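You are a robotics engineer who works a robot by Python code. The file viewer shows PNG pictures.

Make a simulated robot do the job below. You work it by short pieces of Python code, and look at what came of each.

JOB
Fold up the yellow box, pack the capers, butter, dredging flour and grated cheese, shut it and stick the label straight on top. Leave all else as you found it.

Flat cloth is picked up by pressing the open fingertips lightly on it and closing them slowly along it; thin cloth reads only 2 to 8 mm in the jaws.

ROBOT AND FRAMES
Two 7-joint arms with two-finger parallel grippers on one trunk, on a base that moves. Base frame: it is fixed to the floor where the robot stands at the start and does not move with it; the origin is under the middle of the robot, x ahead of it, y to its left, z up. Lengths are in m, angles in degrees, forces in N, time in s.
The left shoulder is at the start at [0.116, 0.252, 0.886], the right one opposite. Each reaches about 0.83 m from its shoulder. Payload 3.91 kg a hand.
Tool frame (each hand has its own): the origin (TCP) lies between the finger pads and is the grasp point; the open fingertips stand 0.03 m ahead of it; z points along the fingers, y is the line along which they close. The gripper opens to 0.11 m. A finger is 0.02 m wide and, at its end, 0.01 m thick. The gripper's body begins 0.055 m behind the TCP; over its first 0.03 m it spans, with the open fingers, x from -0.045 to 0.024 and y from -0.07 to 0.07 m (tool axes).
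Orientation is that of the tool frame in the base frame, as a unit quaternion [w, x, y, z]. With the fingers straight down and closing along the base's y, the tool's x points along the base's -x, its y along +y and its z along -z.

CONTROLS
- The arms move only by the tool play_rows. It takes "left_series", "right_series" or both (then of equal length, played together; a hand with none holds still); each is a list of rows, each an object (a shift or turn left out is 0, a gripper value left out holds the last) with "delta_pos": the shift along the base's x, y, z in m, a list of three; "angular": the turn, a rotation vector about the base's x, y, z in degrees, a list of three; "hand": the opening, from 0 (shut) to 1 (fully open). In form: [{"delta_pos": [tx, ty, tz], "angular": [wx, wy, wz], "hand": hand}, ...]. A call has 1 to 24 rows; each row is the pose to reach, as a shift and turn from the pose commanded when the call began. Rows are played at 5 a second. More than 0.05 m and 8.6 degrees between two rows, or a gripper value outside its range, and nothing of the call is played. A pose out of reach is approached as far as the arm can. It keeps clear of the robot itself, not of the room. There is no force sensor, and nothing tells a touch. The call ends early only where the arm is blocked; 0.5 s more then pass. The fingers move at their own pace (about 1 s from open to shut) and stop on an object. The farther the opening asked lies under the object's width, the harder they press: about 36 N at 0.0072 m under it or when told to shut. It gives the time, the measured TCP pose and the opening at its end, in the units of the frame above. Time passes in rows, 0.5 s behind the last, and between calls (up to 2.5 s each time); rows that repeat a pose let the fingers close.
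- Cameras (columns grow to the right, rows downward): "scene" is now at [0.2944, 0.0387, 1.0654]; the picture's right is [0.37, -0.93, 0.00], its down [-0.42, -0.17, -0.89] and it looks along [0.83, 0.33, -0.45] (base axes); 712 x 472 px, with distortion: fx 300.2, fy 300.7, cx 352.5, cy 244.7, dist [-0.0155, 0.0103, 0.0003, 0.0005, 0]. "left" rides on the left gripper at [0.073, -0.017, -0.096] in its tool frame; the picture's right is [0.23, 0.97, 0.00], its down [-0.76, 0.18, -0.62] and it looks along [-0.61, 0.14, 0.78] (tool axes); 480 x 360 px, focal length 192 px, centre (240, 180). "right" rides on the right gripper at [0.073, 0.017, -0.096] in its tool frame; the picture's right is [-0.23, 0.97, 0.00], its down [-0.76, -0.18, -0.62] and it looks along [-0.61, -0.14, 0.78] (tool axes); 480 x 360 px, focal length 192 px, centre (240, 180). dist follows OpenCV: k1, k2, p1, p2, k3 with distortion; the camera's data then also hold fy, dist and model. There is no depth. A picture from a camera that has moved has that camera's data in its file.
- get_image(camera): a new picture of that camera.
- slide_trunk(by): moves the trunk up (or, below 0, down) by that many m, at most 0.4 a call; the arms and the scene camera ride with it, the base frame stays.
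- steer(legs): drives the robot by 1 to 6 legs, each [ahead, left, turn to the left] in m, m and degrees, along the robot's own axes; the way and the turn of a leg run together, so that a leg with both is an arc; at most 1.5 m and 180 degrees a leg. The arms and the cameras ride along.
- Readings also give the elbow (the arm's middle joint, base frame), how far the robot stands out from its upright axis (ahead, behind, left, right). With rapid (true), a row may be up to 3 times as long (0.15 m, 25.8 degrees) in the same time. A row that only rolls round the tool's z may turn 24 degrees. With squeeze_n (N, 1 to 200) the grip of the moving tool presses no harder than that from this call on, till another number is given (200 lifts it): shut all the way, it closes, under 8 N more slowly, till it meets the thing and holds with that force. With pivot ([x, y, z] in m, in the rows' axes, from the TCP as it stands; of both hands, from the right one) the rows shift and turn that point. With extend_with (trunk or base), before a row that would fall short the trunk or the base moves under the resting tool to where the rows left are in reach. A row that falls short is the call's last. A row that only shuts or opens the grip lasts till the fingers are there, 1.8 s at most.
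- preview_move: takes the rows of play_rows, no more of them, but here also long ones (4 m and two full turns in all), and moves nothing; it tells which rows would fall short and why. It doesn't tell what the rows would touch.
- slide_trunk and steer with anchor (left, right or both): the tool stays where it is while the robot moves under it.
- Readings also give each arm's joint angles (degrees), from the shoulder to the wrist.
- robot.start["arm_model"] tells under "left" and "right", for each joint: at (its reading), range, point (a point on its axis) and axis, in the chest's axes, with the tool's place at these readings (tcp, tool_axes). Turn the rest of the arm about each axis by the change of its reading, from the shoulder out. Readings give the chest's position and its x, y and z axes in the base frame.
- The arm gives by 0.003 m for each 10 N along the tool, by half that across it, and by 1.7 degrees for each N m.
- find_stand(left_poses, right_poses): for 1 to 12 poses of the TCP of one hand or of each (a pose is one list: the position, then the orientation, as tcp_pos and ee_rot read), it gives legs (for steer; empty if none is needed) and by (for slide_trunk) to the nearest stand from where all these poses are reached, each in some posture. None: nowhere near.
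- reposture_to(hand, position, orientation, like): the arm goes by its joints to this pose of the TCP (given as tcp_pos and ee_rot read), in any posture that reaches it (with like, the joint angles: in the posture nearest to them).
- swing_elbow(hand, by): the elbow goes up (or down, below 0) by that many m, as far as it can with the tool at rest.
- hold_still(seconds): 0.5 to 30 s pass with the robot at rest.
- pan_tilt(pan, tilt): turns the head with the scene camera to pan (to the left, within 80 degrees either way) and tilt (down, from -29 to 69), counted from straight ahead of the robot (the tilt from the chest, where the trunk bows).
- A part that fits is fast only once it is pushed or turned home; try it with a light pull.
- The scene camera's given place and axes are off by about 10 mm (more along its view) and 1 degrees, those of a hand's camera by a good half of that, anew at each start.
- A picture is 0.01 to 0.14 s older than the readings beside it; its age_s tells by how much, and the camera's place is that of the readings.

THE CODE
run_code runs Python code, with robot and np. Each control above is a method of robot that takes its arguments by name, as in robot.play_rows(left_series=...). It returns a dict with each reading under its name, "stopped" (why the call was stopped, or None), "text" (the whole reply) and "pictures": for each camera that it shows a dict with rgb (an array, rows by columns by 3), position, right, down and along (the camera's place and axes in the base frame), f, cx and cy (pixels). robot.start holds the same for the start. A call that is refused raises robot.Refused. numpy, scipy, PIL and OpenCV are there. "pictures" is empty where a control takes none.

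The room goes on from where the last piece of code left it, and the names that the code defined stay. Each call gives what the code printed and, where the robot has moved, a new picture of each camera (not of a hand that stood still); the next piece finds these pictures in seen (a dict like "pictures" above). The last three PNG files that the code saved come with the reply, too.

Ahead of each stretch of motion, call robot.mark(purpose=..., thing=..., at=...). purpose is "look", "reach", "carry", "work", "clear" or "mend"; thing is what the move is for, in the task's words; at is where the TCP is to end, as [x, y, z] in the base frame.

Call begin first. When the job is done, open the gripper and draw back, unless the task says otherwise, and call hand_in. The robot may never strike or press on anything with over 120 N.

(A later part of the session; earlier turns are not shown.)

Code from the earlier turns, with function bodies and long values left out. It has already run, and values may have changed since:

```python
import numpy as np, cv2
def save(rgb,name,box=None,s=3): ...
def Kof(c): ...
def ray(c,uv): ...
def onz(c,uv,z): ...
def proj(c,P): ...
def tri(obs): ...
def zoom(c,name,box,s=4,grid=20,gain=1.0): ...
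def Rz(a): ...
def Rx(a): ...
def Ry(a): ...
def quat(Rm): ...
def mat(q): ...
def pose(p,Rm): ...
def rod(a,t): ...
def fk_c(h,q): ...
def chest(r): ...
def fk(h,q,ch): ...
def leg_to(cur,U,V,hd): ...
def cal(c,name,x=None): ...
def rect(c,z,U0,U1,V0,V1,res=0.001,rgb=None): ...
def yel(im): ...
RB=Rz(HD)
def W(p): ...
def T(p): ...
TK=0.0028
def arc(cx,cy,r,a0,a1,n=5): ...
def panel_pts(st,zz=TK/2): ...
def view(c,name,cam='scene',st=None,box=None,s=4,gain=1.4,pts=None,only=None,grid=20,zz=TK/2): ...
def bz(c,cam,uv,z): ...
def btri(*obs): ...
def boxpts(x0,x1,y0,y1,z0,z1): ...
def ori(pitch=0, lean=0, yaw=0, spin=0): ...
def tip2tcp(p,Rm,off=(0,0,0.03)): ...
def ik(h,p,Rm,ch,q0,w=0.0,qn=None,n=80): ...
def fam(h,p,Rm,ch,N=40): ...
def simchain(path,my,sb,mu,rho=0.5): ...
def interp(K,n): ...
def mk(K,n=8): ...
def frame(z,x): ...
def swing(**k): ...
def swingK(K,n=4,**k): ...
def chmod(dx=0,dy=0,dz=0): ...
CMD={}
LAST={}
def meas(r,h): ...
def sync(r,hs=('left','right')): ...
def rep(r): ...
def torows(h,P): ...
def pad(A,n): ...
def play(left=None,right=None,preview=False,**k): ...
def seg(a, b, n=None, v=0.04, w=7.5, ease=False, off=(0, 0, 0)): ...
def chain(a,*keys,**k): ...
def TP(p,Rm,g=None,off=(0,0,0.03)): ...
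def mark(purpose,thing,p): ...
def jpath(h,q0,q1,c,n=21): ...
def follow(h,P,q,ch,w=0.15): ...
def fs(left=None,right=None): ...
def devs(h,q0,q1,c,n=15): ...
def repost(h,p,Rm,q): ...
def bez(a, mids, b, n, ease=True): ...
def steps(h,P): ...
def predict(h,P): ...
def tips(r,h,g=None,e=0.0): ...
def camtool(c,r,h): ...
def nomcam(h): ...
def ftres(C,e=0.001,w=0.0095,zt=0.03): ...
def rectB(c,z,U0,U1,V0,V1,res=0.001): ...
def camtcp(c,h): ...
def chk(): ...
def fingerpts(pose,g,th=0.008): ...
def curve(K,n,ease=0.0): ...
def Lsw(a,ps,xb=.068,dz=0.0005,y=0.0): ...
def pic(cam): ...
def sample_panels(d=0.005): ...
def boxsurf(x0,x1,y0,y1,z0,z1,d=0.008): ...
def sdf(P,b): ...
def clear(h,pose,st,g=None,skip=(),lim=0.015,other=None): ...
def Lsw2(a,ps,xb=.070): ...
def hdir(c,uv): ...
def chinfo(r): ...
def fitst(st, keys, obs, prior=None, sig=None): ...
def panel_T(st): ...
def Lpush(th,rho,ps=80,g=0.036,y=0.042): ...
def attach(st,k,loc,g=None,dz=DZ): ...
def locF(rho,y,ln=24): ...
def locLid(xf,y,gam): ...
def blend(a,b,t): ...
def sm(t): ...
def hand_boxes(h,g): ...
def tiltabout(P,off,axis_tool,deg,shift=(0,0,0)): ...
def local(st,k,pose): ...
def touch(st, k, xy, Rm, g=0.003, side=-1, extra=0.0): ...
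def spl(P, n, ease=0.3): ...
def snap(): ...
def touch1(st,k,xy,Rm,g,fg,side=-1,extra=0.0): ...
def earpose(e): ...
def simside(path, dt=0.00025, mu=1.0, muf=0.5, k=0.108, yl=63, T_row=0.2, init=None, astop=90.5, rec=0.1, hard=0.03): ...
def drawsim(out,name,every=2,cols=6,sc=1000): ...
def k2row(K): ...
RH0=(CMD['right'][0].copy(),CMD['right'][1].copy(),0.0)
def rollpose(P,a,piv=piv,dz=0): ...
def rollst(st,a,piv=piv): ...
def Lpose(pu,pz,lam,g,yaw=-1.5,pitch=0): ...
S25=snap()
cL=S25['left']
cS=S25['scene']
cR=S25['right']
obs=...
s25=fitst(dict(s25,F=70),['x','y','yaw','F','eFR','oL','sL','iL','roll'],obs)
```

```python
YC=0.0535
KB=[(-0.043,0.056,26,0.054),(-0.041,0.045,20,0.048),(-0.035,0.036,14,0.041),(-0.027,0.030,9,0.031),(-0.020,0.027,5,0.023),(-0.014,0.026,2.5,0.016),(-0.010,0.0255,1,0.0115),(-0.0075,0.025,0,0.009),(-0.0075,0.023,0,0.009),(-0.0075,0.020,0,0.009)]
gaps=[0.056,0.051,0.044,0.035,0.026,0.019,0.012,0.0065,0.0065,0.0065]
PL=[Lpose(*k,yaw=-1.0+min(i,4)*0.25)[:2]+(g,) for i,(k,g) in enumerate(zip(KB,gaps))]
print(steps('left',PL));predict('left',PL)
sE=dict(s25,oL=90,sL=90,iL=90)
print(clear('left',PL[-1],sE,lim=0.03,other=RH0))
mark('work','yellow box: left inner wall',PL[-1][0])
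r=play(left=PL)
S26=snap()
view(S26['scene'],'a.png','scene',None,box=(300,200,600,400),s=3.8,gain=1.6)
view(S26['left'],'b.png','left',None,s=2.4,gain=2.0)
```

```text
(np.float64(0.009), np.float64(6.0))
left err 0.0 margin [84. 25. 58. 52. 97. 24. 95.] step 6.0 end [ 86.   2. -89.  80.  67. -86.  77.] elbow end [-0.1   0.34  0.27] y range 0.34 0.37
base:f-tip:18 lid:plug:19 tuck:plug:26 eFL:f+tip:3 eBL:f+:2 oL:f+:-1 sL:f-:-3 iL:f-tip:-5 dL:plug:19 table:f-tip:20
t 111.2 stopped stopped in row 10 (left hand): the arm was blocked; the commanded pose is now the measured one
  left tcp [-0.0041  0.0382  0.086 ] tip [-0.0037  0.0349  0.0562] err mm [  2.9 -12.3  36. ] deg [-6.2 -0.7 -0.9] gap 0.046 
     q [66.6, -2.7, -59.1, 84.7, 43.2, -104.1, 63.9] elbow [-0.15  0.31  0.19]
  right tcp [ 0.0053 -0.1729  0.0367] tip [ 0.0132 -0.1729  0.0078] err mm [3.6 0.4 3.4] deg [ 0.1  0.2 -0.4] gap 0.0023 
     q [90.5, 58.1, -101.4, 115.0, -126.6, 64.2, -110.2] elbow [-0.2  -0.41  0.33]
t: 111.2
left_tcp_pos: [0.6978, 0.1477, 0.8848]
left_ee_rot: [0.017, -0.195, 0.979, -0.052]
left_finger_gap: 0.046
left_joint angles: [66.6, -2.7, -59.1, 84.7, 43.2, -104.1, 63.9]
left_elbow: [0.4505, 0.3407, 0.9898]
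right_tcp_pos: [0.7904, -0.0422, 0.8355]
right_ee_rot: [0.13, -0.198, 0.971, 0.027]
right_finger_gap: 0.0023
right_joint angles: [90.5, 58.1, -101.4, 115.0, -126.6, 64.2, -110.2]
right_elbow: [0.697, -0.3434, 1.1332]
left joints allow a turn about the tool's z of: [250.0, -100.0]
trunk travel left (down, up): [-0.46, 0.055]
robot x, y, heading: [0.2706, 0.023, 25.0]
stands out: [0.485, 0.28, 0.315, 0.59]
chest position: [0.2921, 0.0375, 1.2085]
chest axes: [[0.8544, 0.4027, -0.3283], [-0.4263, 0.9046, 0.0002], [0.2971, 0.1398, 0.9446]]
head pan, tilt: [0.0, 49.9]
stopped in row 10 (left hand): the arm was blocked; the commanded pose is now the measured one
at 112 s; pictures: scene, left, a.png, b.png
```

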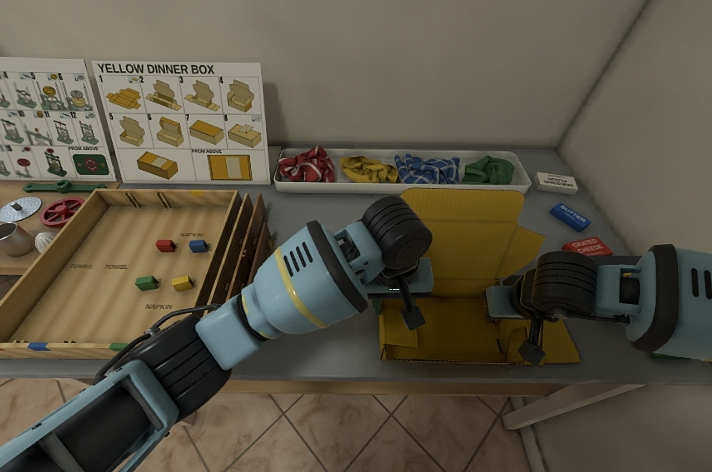

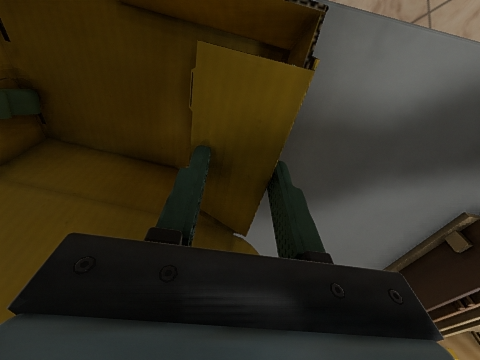

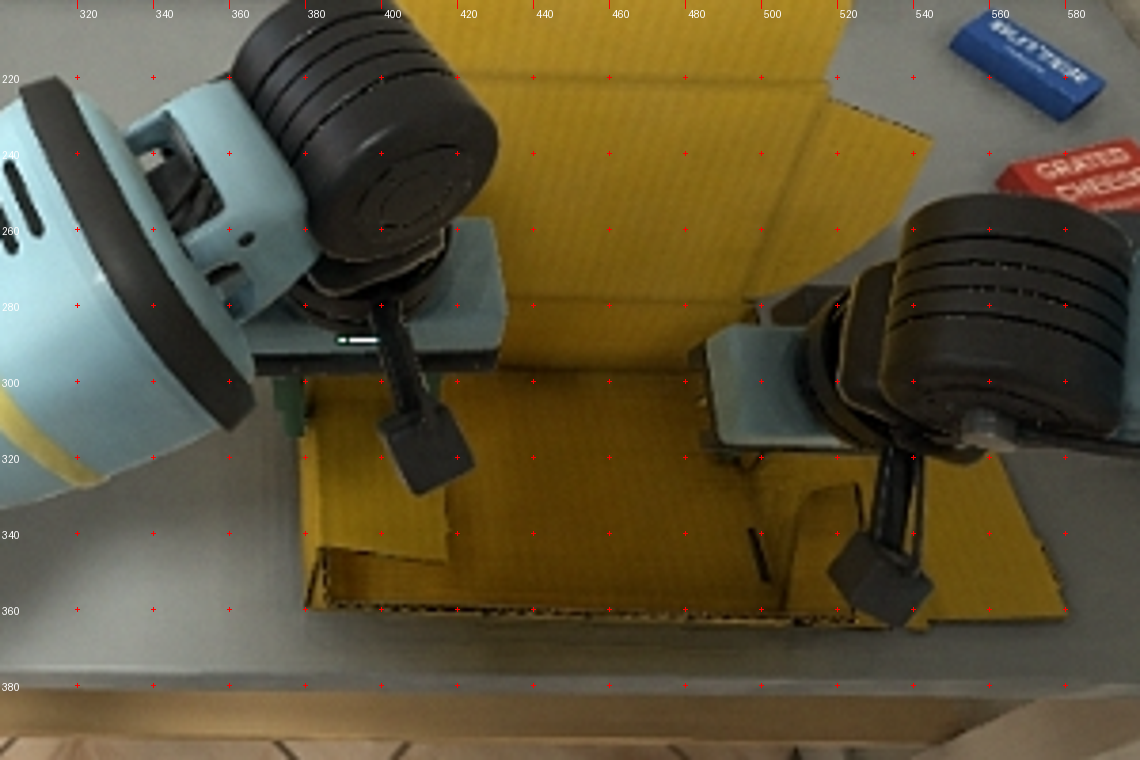

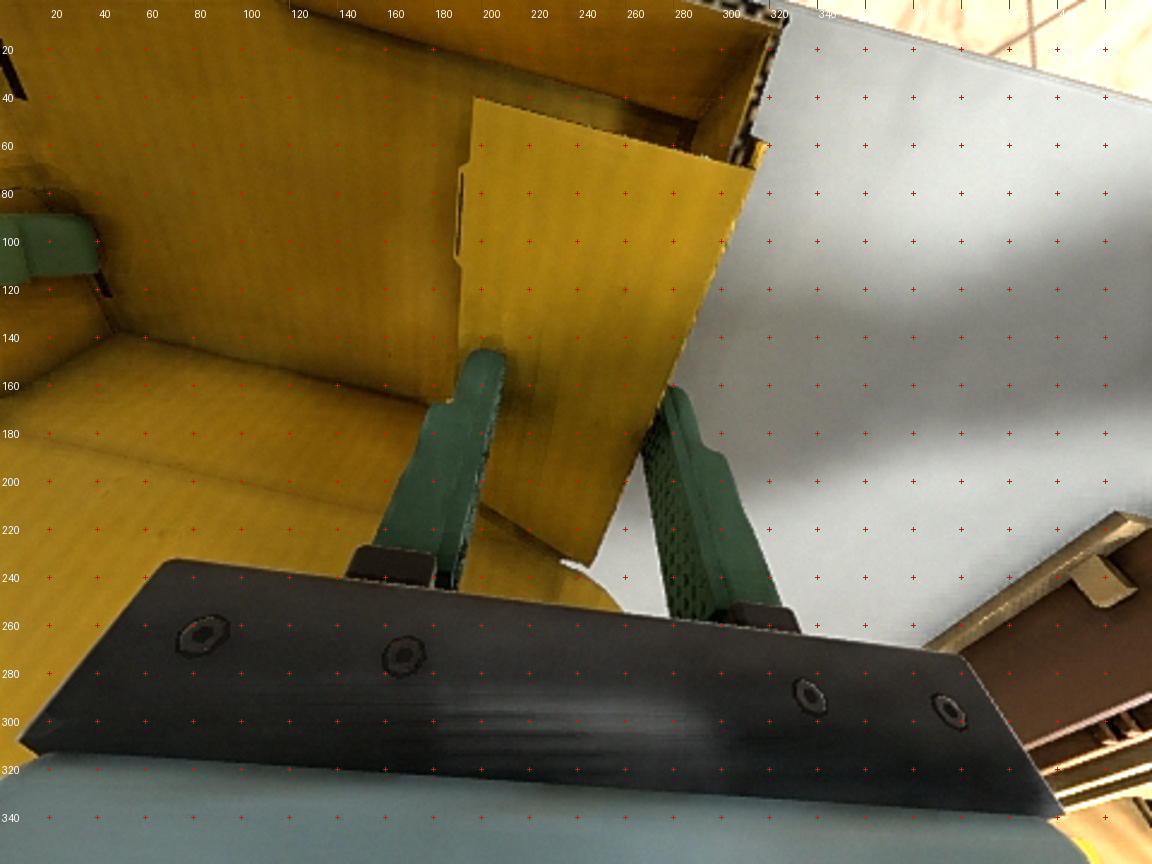

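```python
sync(r);print(CMD)
zoom(S26['left'],'a.png',(230,0,350,120),s=9,gain=2.2,grid=10)
zoom(S26['left'],'b.png',(170,120,310,260),s=8,gain=2.4,grid=10)
zoom(S26['scene'],'c.png',(360,285,450,375),s=11,gain=2.0,grid=10)
cL=S26['left'];cS=S26['scene']
print(btri((cL,'left',(197,40)),(cS,'scene',(417,347.5))))
print(btri((cL,'left',(314,69)),(cS,'scene',(384,343.5))))
print(btri((cL,'left',(326,8)),(cS,'scene',(386,358.5))))
```

```text
{'left': (array([-0.0041,  0.0382,  0.086 ]), array([[-0.9998,  0.0169,  0.0112],
       [ 0.0155,  0.994 , -0.1087],
       [-0.013 , -0.1085, -0.994 ]])), 'right': (array([ 0.0053, -0.1729,  0.0367]), array([[-0.9647,  0.007 ,  0.2632],
       [ 0.007 ,  1.    , -0.0009],
       [-0.2632,  0.001 , -0.9647]]))}
(array([-0.0729, -0.0062,  0.0493]), array([0.0004, 0.0004]))
(array([-0.0763,  0.0533,  0.0741]), array([0.0003, 0.0003]))
(array([-0.0974,  0.0505,  0.0648]), array([0.0005, 0.0005]))
at 112 s; pictures: a.png, b.png, c.png
```

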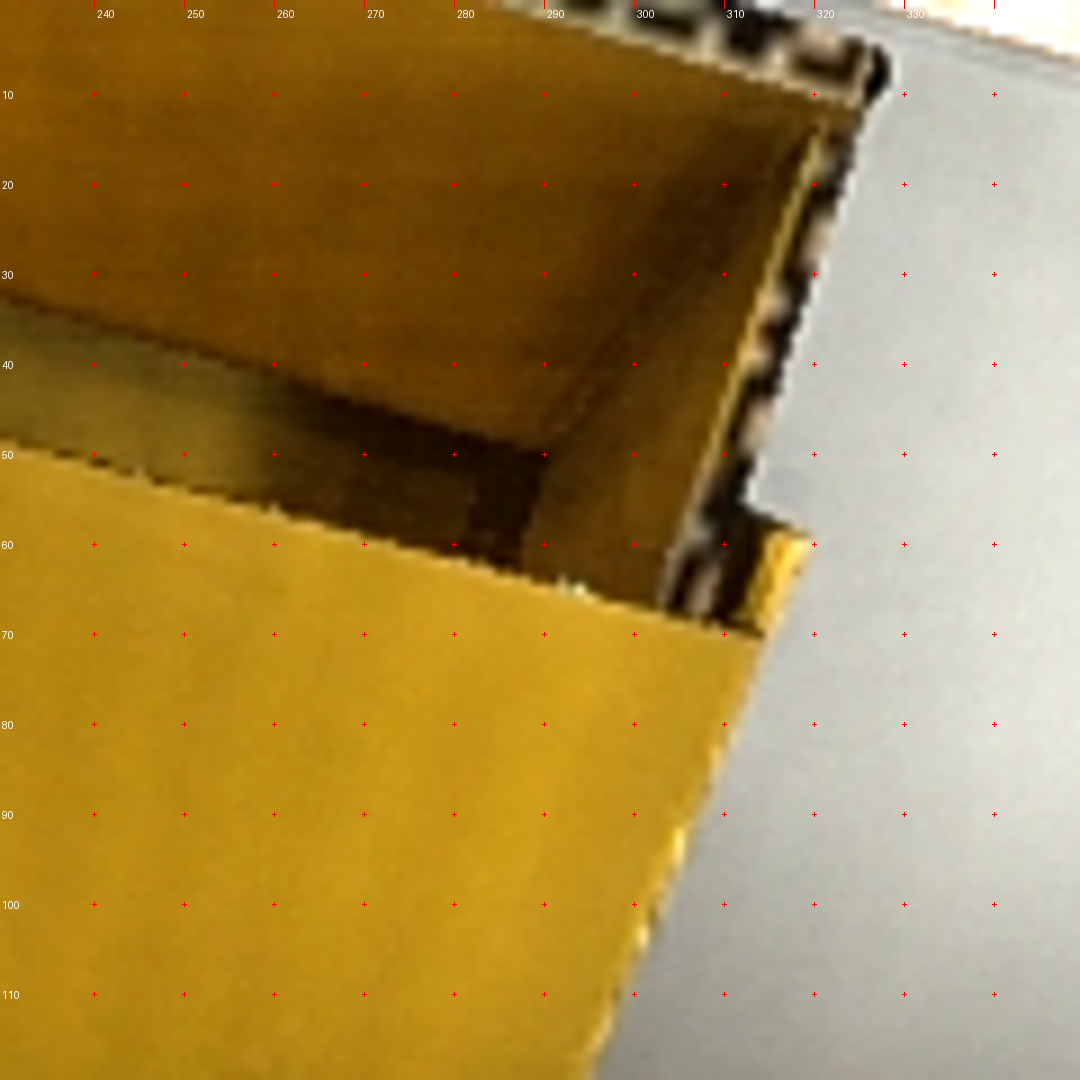

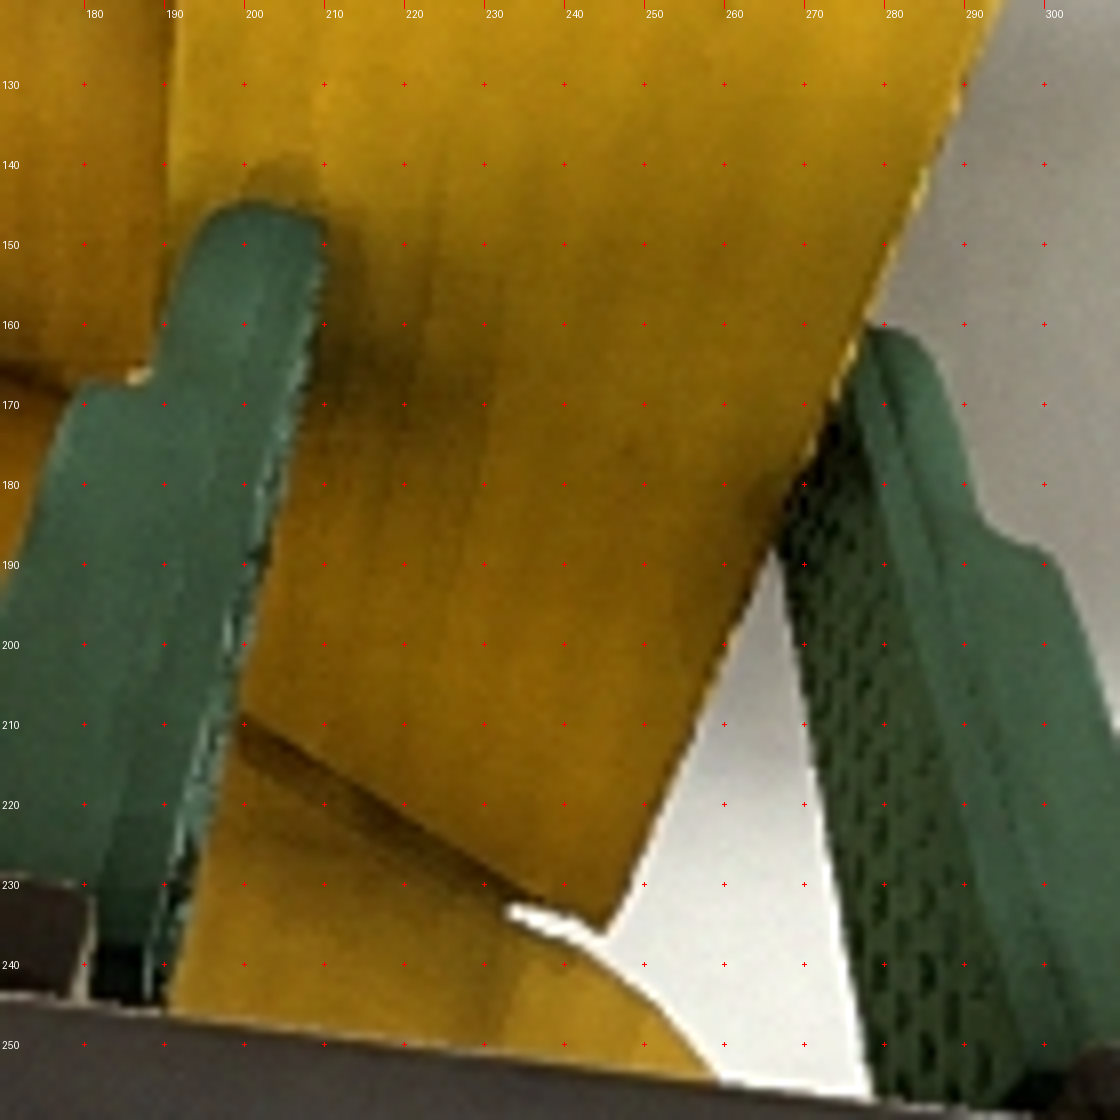

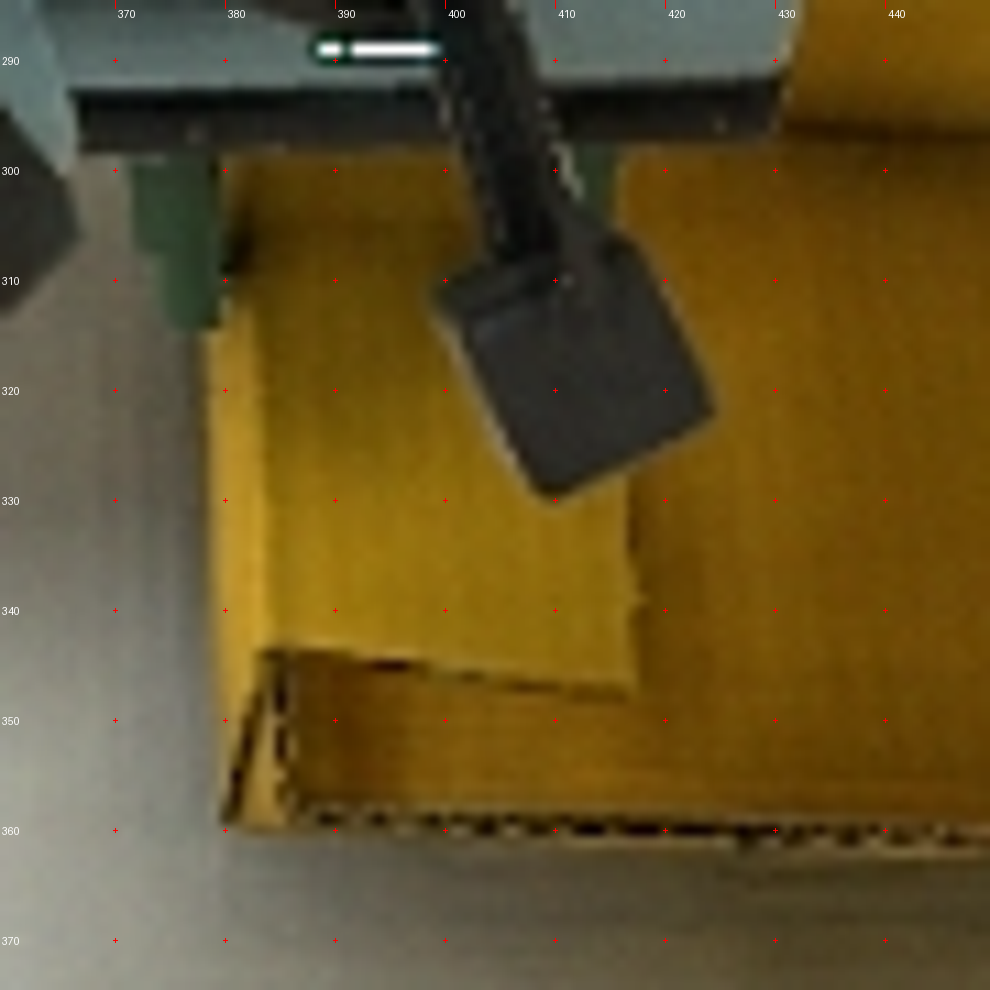

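```python
CMD['right']=RH0[:2]
cur=(CMD['left'][0],CMD['left'][1],0.046)
a1=(cur[0]+[0,0.001,0.003],cur[1],0.054)
a2=TP([-0.005,0.043,0.078],ori(4,5,0,0),0.054)
top=TP([-0.008,0.054,0.137],ori(18,0,0,0),0.05)
PL=[a1]+spl([a1,a2,top],5,ease=0.3)
print(steps('left',PL));predict('left',PL)
sO=dict(s25,oL=27,sL=0,iL=49,eFL=70,eBL=78,F=78)
for p in PL: print((p[0]+p[1]@[0,0,.03]).round(3),clear('left',p,sO,lim=0.02,other=RH0))
mark('mend','yellow box: left side wall',PL[-1][0])
r=play(left=PL)
S27=snap()
view(S27['scene'],'a.png','scene',sO,box=(280,160,600,400),s=3.6,gain=1.4)
view(S27['left'],'b.png','left',sO,s=2.4,gain=1.8)
```

```text
(np.float64(0.018), np.float64(4.5))
left err 0.0 margin [ 73.  23.  59.  42. 104.  14.  79.] step 6.0 end [ 97.   5. -88. 102.  60. -94.  93.] elbow end [-0.08  0.36  0.33] y range 0.33 0.36
[-0.004  0.036  0.059] eFL:f+tip:16 eBL:f+tip:-1
[-0.005  0.041  0.072] eFL:f+tip:17 eBL:f+tip:12
[-0.006  0.046  0.088] 
[-0.007  0.05   0.106] 
[-0.007  0.053  0.123] 
[-0.008  0.054  0.137] 
t 113.6 stopped None
  left tcp [-0.0203  0.0536  0.1635] tip [-0.0108  0.0541  0.135 ] err mm [-3.  -0.4 -2. ] deg [ 0.8 -0.4  0.4] gap 0.0503 
     q [83.7, 3.2, -76.0, 101.8, 47.8, -106.4, 85.3] elbow [-0.11  0.35  0.27]
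  right tcp [ 0.0052 -0.1734  0.0366] tip [ 0.0131 -0.1734  0.0077] err mm [ 3.5 -0.1  3.3] deg [ 0.1  0.2 -0.4] gap 0.0023 
     q [90.2, 58.1, -101.5, 114.7, -126.8, 63.9, -110.2] elbow [-0.2  -0.42  0.33]
at 114 s; pictures: scene, left, a.png, b.png
```

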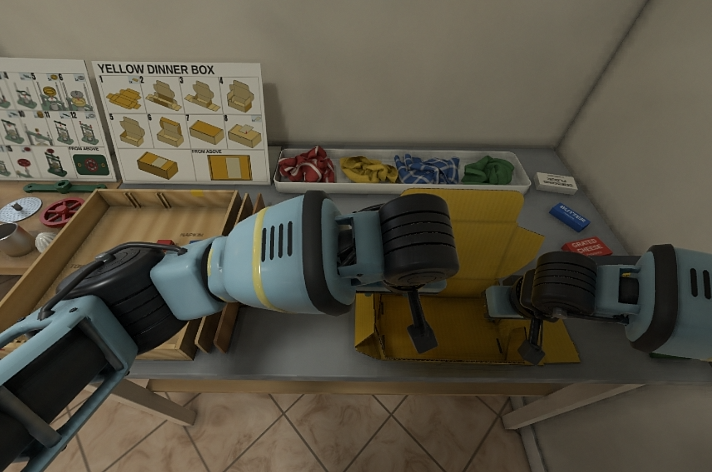

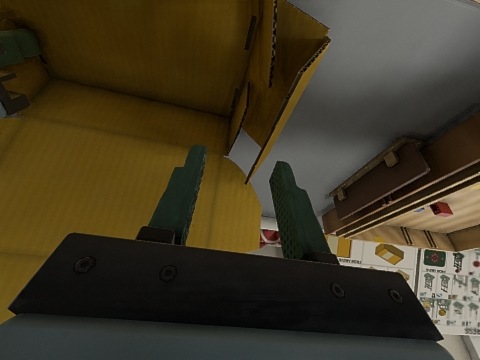

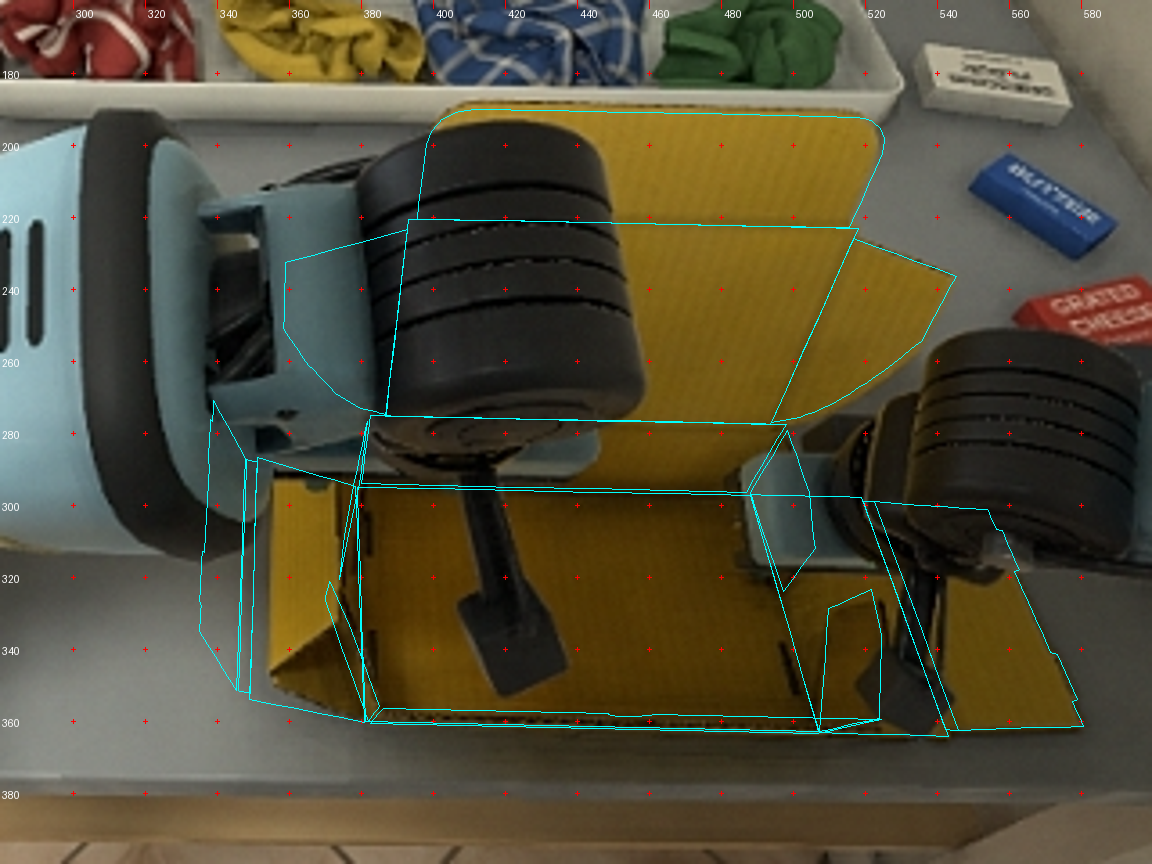

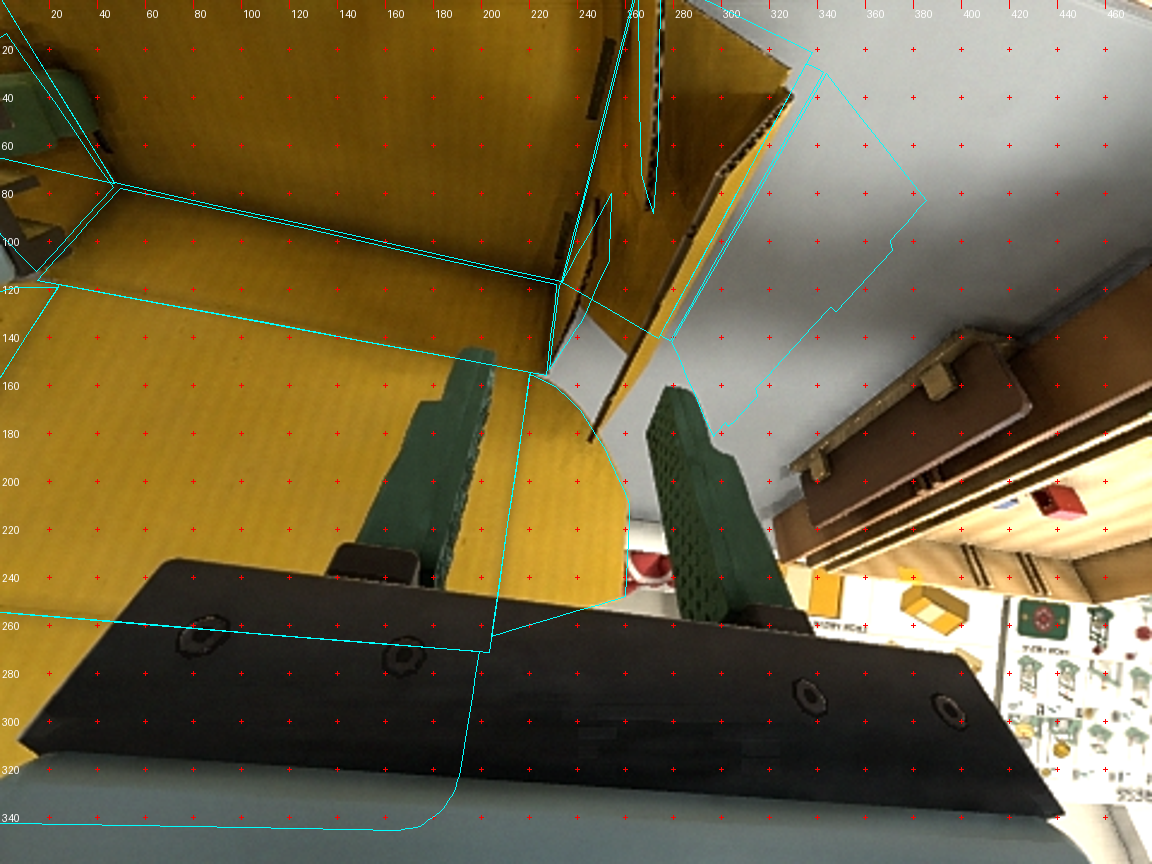

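```python
cL=S27['left'];cS=S27['scene'];cR=S27['right']
zoom(cL,'a.png',(220,0,360,200),s=5,gain=2.2,grid=10)
zoom(cS,'b.png',(340,285,430,375),s=11,gain=2.0,grid=10)
print(btri((cL,'left',(298,73)),(cS,'scene',(373.5,332))))
print(btri((cL,'left',(330,39)),(cS,'scene',(355,347.5))))
for uv in [(251,15),(255.5,16.5),(244,49),(248.5,50),(235,88),(238,88.5),(231,106.5),(234,107.5)]:
    print(uv,bz(cL,'left',uv,0.0028).round(4))
```

```text
(array([-0.0706,  0.0722,  0.107 ]), array([0.0006, 0.0006]))
(array([-0.0764,  0.1007,  0.0557]), array([0.0014, 0.0014]))
(251, 15) [-0.0598  0.0444  0.0028]
(255.5, 16.5) [-0.0597  0.0487  0.0028]
(244, 49) [-0.0317  0.0448  0.0028]
(248.5, 50) [-0.032   0.0495  0.0028]
(235, 88) [0.0117 0.0443 0.0028]
(238, 88.5) [0.0114 0.048  0.0028]
(231, 106.5) [0.0382 0.0443 0.0028]
(234, 107.5) [0.0387 0.0485 0.0028]
at 114 s; pictures: a.png, b.png
```

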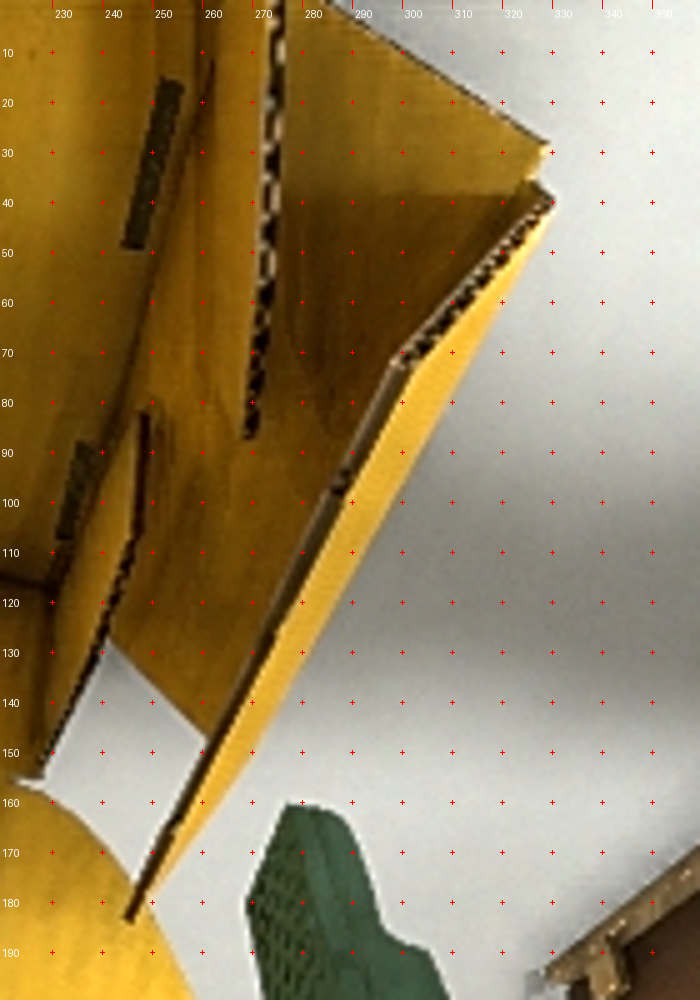

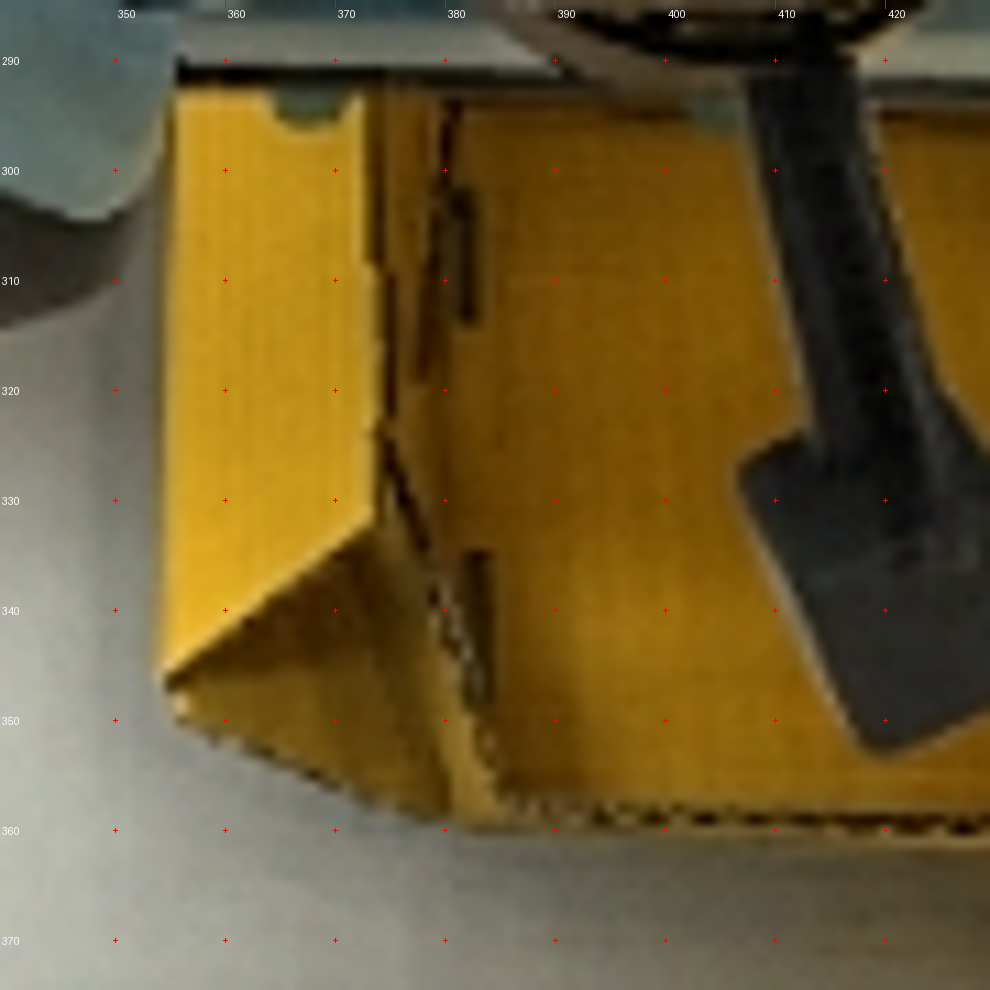

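```python
xc=-0.0112;yc=0.0522
s27=dict(s25,x=xc,y=yc-0.115,yaw=-0.2,roll=0,F=76,B=86,oL=47,sL=5,iL=67,eFL=70,eBL=78)
cur=(CMD['left'][0],CMD['left'][1],0.05)
def DP(dx,u,z,g,pitch): return TP([xc+dx,yc+u,z],ori(pitch,0,0,0),g)
P1=DP(0.003,-0.017,0.120,0.03,22);P2=DP(0.004,-0.017,0.096,0.034,26);P3=DP(0.005,-0.004,0.078,0.07,30);P4=DP(0.005,-0.002,0.045,0.07,32);P5=DP(0.005,-0.0026,0.026,0.056,32)
PL=[DP(0.003,-0.008,0.133,0.032,20),P1,DP(0.0035,-0.018,0.107,0.03,24),P2,DP(0.0045,-0.011,0.086,0.052,28),P3,DP(0.005,-0.002,0.062,0.07,31.5),P4,DP(0.005,-0.0026,0.033,0.064,32),P5]
print(steps('left',PL));predict('left',PL)
for p in PL: print((p[0]+p[1]@[0,0,.03]).round(3),round(p[2],3),clear('left',p,s27,lim=0.012,other=RH0))
play(left=PL,preview=True)
pin=(P5[0],P5[1],0.003);s1=dict(s27,eFL=90,eBL=90,oL=25,sL=5,iL=67)
LF=local(s1,'eFL',pin)
for F in (76,83,90):
    p=attach(dict(s1,F=F),'eFL',LF,0.003);print(F,(p[0]+p[1]@[0,0,.03]).round(4),clear('left',p,dict(s1,F=F),lim=0.02))
```

```text
(np.float64(0.017), np.float64(2.0))
left err 0.0 margin [ 77.  25.  46.  40. 113.  14.  70.] step 5.0 end [  85.    4. -100.  100.   32.  -88.  100.] elbow end [-0.11  0.35  0.26] y range 0.34 0.35
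[-0.008  0.044  0.133] 0.032 
[-0.008  0.035  0.12 ] 0.03 iL:f+tip:10
[-0.008  0.034  0.107] 0.03 iL:f+tip:10
[-0.007  0.035  0.096] 0.034 iL:f+:2
[-0.007  0.041  0.086] 0.052 iL:f+:-6
[-0.006  0.048  0.078] 0.07 iL:f+tip:-5
[-0.006  0.05   0.062] 0.07 oL:f+tip:7 sL:f+tip:6 iL:f+tip:-6
[-0.006  0.05   0.045] 0.07 eFL:f+:11 oL:f+tip:-3 sL:f+tip:1 iL:f+:-8
[-0.006  0.05   0.033] 0.064 eFL:f+:7 oL:f+tip:-5 sL:f+:-0 iL:rail:-14
[-0.006  0.05   0.026] 0.056 eFL:f+:3 oL:f+tip:-5 sL:f+:4 iL:rail:-14
every row is in reach
76 [-0.0062  0.0496  0.026 ] base:f+tip:18 eFL:f+:-1 eBL:f+tip:-1 oL:f+tip:13 iL:rail:1
83 [-0.004   0.0496  0.017 ] base:f-tip:10 eFL:f+:-1 eBL:f+tip:-1 oL:f+tip:6 iL:rail:1 table:f-tip:13
90 [-0.003   0.0496  0.0079] base:f+tip:2 eFL:f+:-1 eBL:f+:-1 oL:f+tip:-0 iL:rail:1 table:f-tip:5
at 114 s; pictures: scene
```

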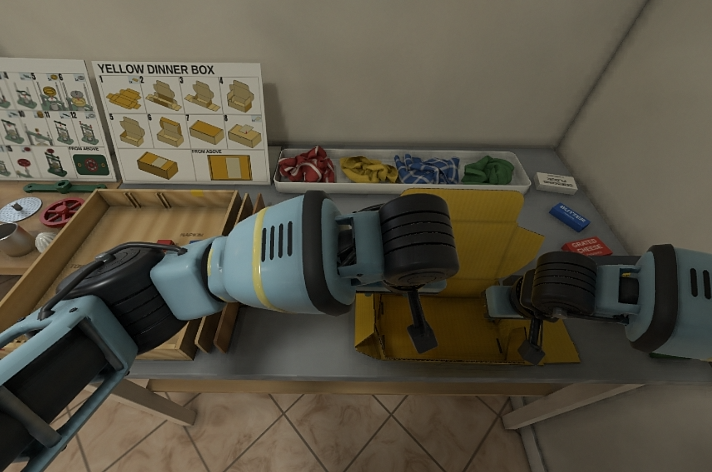

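```python
mark('mend','yellow box: left ears',PL[-1][0])
r=play(left=PL)
S28=snap()
s28=dict(s27,oL=20,sL=12,iL=78)
view(S28['scene'],'a.png','scene',s28,box=(280,160,600,400),s=3.6,gain=1.4)
view(S28['left'],'b.png','left',s28,s=2.4,gain=1.8)
```

```text
t 115.9 stopped None
  left tcp [-0.0222  0.046   0.0534] tip [-0.0062  0.0467  0.0281] err mm [-0.1 -3.6  2. ] deg [ 1.1 -0.4  0.4] gap 0.055 
     q [77.6, 3.8, -93.3, 99.1, 26.2, -93.5, 93.6] elbow [-0.12  0.35  0.23]
  right tcp [ 0.003  -0.1718  0.0349] tip [ 0.0109 -0.1718  0.006 ] err mm [1.4 1.5 1.6] deg [ 0.1  0.2 -0.4] gap 0.0023 
     q [90.1, 57.8, -101.5, 114.8, -126.8, 63.9, -110.2] elbow [-0.2  -0.42  0.33]
at 116 s; pictures: scene, left, a.png, b.png
```

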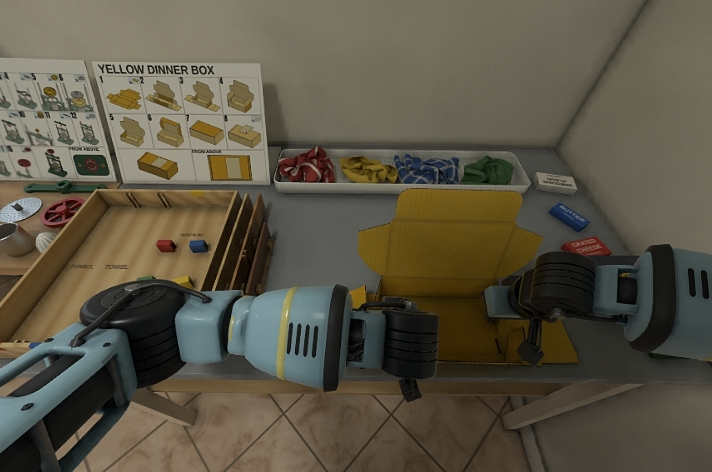

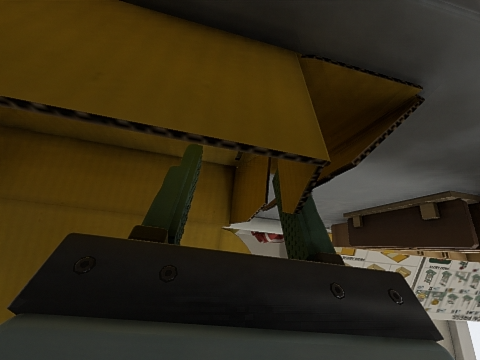

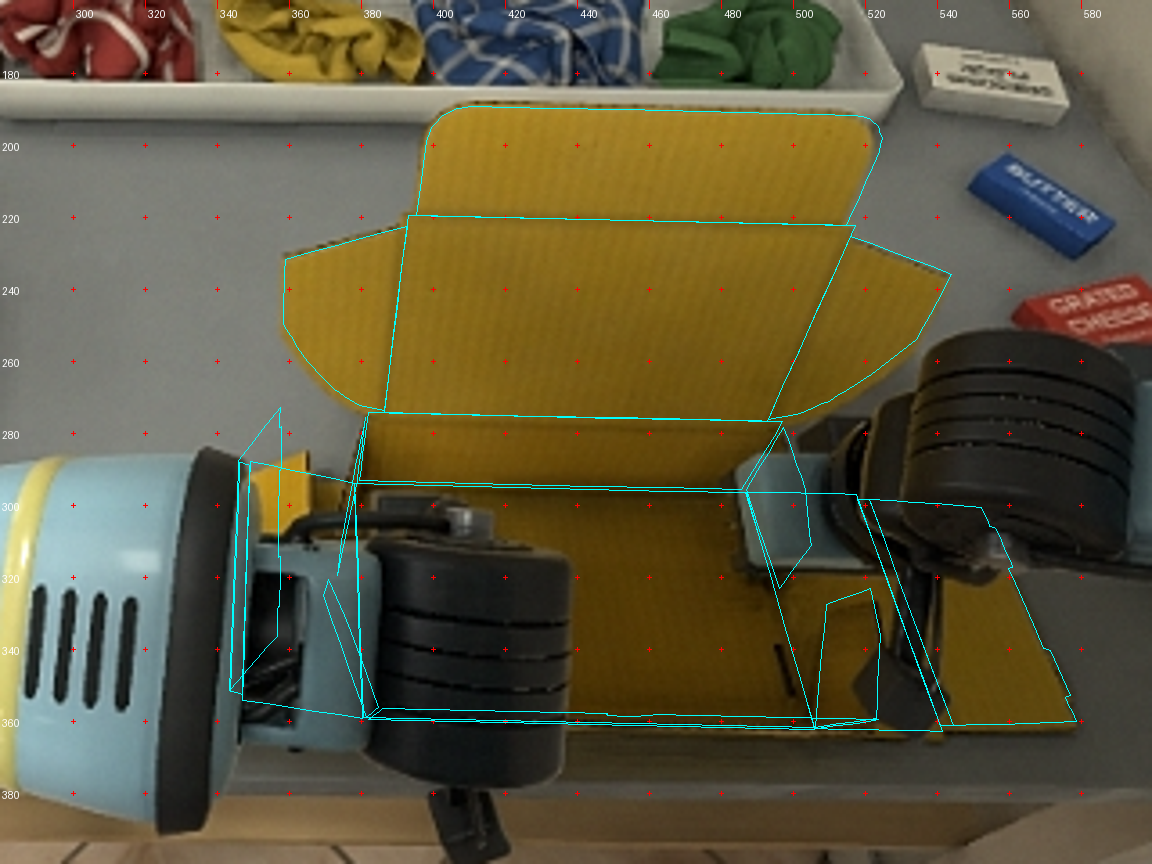

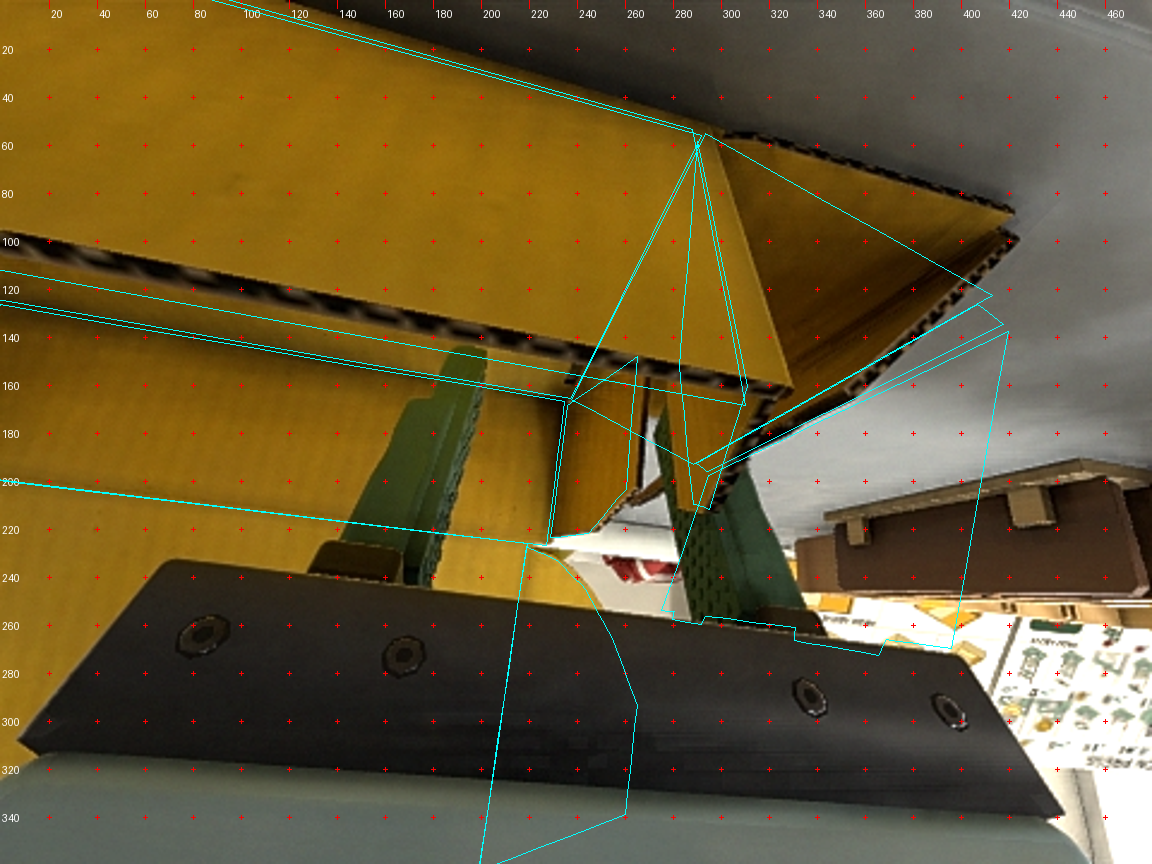

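```python
cL=S28['left'];cS=S28['scene']
zoom(cL,'a.png',(220,130,380,270),s=7,gain=2.4,grid=10)
zoom(cS,'b.png',(335,265,415,330),s=12,gain=1.8,grid=10)
def bx(c,cam,uv,x):
    a=bz(c,cam,uv,0.0);b=bz(c,cam,uv,0.05);return a+(b-a)*(x-a[0])/(b[0]-a[0])
def ray(c,cam,uv):
    cc=cal(c,cam);o=T(cc['position']);a=bz(c,cam,uv,o[2]-0.05);d=a-o;return o,d/np.linalg.norm(d)
def bx(c,cam,uv,x):
    o,d=ray(c,cam,uv);return o+d*(x-o[0])/d[0]
print(bx(cL,'left',(422,87.5),-0.0795).round(4),bx(cL,'left',(423,98),-0.0765).round(4),bx(cL,'left',(355,160),-0.075).round(4),bx(cL,'left',(300,55),-0.0795).round(4))
```

```text
Traceback (most recent call last):
  File "code108", line 9, in bx
    o,d=ray(c,cam,uv);return o+d*(x-o[0])/d[0]
        ~~~^^^^^^^^^^
  File "code108", line 7, in ray
    cc=cal(c,cam);o=T(cc['position']);a=bz(c,cam,uv,o[2]-0.05);d=a-o;return o,d/np.linalg.norm(d)
                                        ~~^^^^^^^^^^^^^^^^^^^^
  File "code12", line 55, in bz
    def bz(c,cam,uv,z): return T(onz(cal(c,cam),uv,ZT+z))
                                 ~~~^^^^^^^^^^^^^^^^^^^^
  File "code2", line 13, in onz
    r=ray(c,uv);p=np.array(c['position']);return p+r*(z-p[2])/r[2]
TypeError: ray() missing 1 required positional argument: 'uv'
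at 116 s; pictures: a.png, b.png
```

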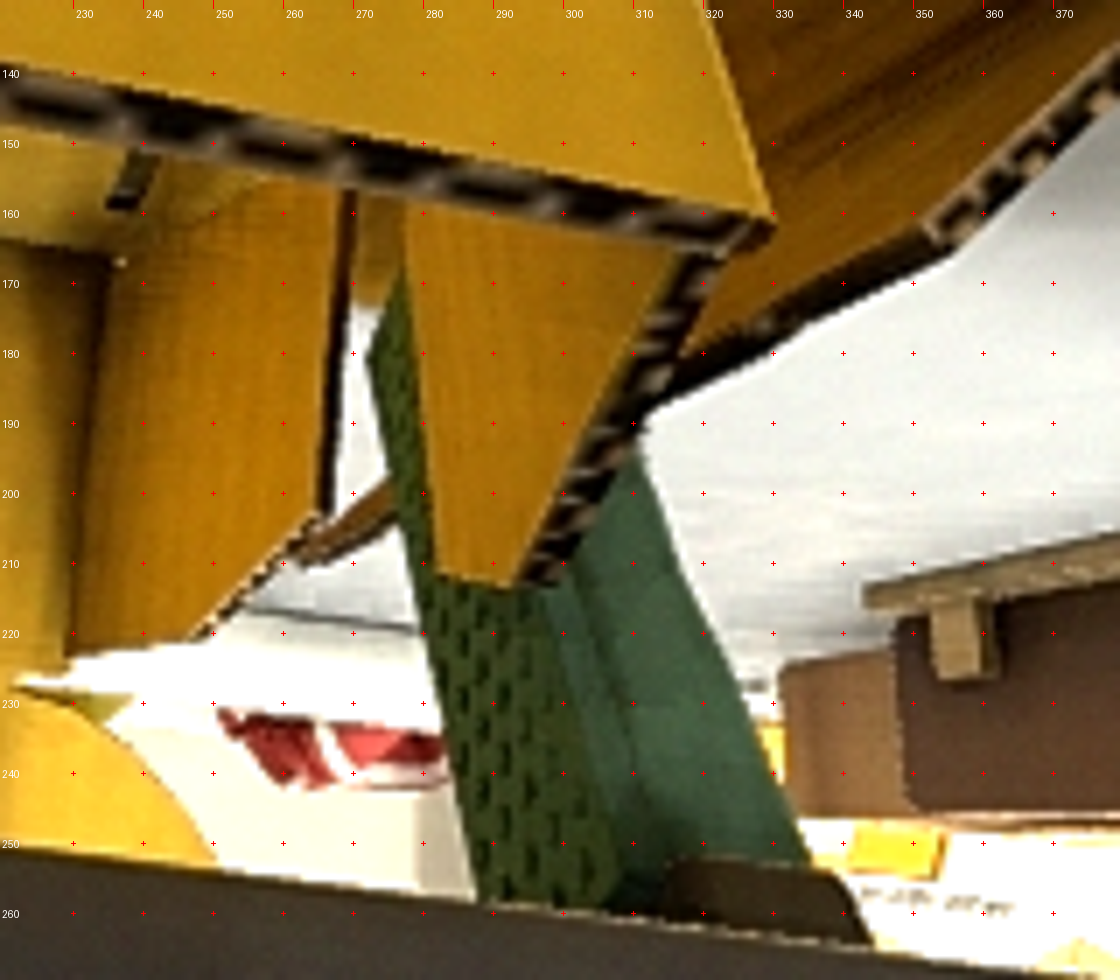

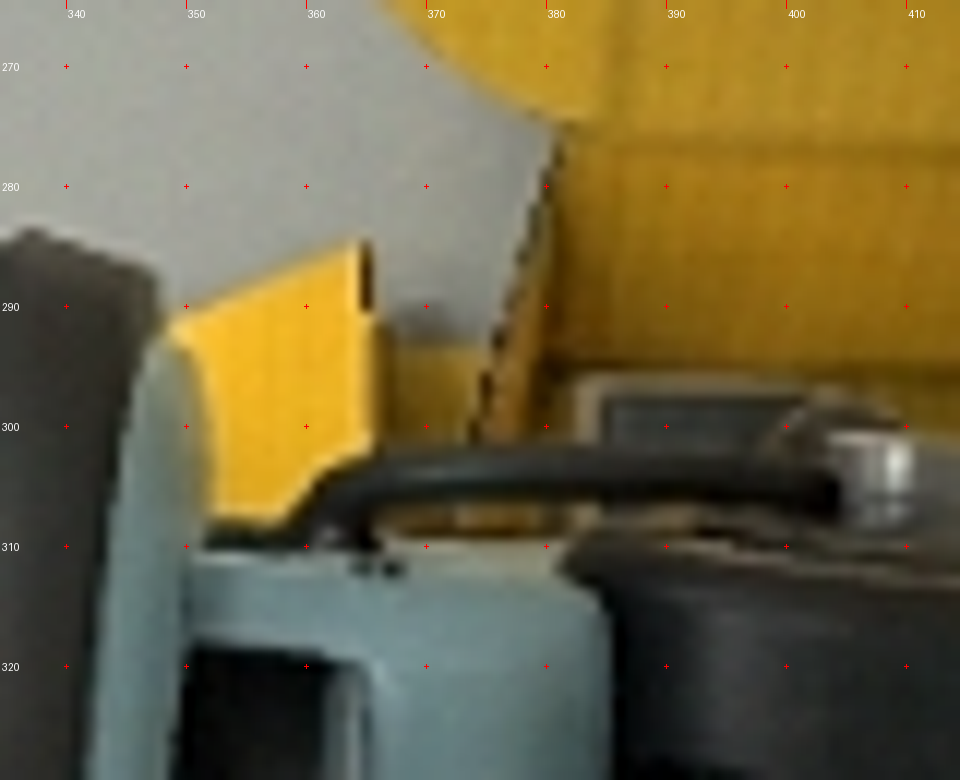

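```python
def ray(c,uv):
    d=np.array(c.get('dist',np.zeros(5)),float)
    p=cv2.undistortPoints(np.array([[uv]],float),Kof(c),d)[0,0]
    r=p[0]*np.array(c['right'])+p[1]*np.array(c['down'])+np.array(c['along'])
    return r/np.linalg.norm(r)
def bray(c,cam,uv):
    cc=cal(c,cam);return T(cc['position']),RB.T@ray(cc,uv)
def bx(c,cam,uv,x,ax=0):
    o,d=bray(c,cam,uv);return o+d*(x-o[ax])/d[ax]
print(bx(cL,'left',(422,87.5),-0.0795).round(4),bx(cL,'left',(423,98),-0.0765).round(4),bx(cL,'left',(354,164),-0.073).round(4),bx(cL,'left',(300,55),-0.0795).round(4))
print(btri((cL,'left',(262.5,209)),(cS,'scene',(365,284.7))))
obs=[(cL,'left','F',(-0.1328,0.1124),(325.5,162.5)),(cL,'left','base',(-0.0675,0.115),(300,55)),(cL,'left','oL',(-0.068,0.18),(422,87.5)),(cL,'left','iL',(-0.0615,0.251),(354,164)),(cL,'left','sL',(-0.065,0.1865),(423,98)),
(cL,'left','eFL',(-0.1275,0.151),(296,212.5)),(cL,'left','eFL',(-0.115,0.176),(283,211)),(cL,'left','eBL',(0.115,0.176),(266,202.5)),(cL,'left','eBL',(0.1285,0.151),(248,220)),(cL,'left','eBL',(0.13,0.1124),(230,224)),(cL,'left','base',(0.0675,0.115),(237,166.5)),(cS,'scene','iL',(0.0615,0.251),(365,284.7)),(cS,'scene','B',(0.1335,0.1124),(381.5,274.5)),(cS,'scene','oR',(-0.068,-0.18),(541.5,365.5))]
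s28=fitst(dict(s28,oL=10,sL=30,iL=100),['x','y','yaw','F','B','eFL','eBL','oL','sL','iL'],obs)
view(cL,'a.png','left',s28,s=2.4,gain=1.8)
pl=meas(LAST['r'],'left');print(clear('left',(pl[0],pl[1],0.055),s28,lim=0.02))
```

```text
[-0.0795  0.1243  0.0002] [-0.0765  0.128   0.0033] [-0.073   0.0842  0.0486] [-0.0795  0.0558  0.0012]
(array([0.0504, 0.0819, 0.0476]), array([0.0003, 0.0003]))
{'x': -0.0144, 'y': -0.0606, 'yaw': -0.5, 'F': 75.1, 'B': 86.7, 'eFL': 75.7, 'eBL': 77.1, 'oL': 1.3, 'sL': 1.0, 'iL': 133.1} [2.2, 1.6, -0.2, -2.8, -3.1, 0.3, -2.3, 2.3, 0.0, -2.5, -0.6, -0.6, 0.5, -0.6, -0.4, -0.3, 0.6, 1.3, 1.3, -0.4, 2.4, -1.4, 0.7, 0.1, -0.4, 0.9, -0.7, -0.4]
base:f-tip:19 eFL:f+:3 eBL:f+tip:5 iL:f+:-7
at 116 s; pictures: a.png
```

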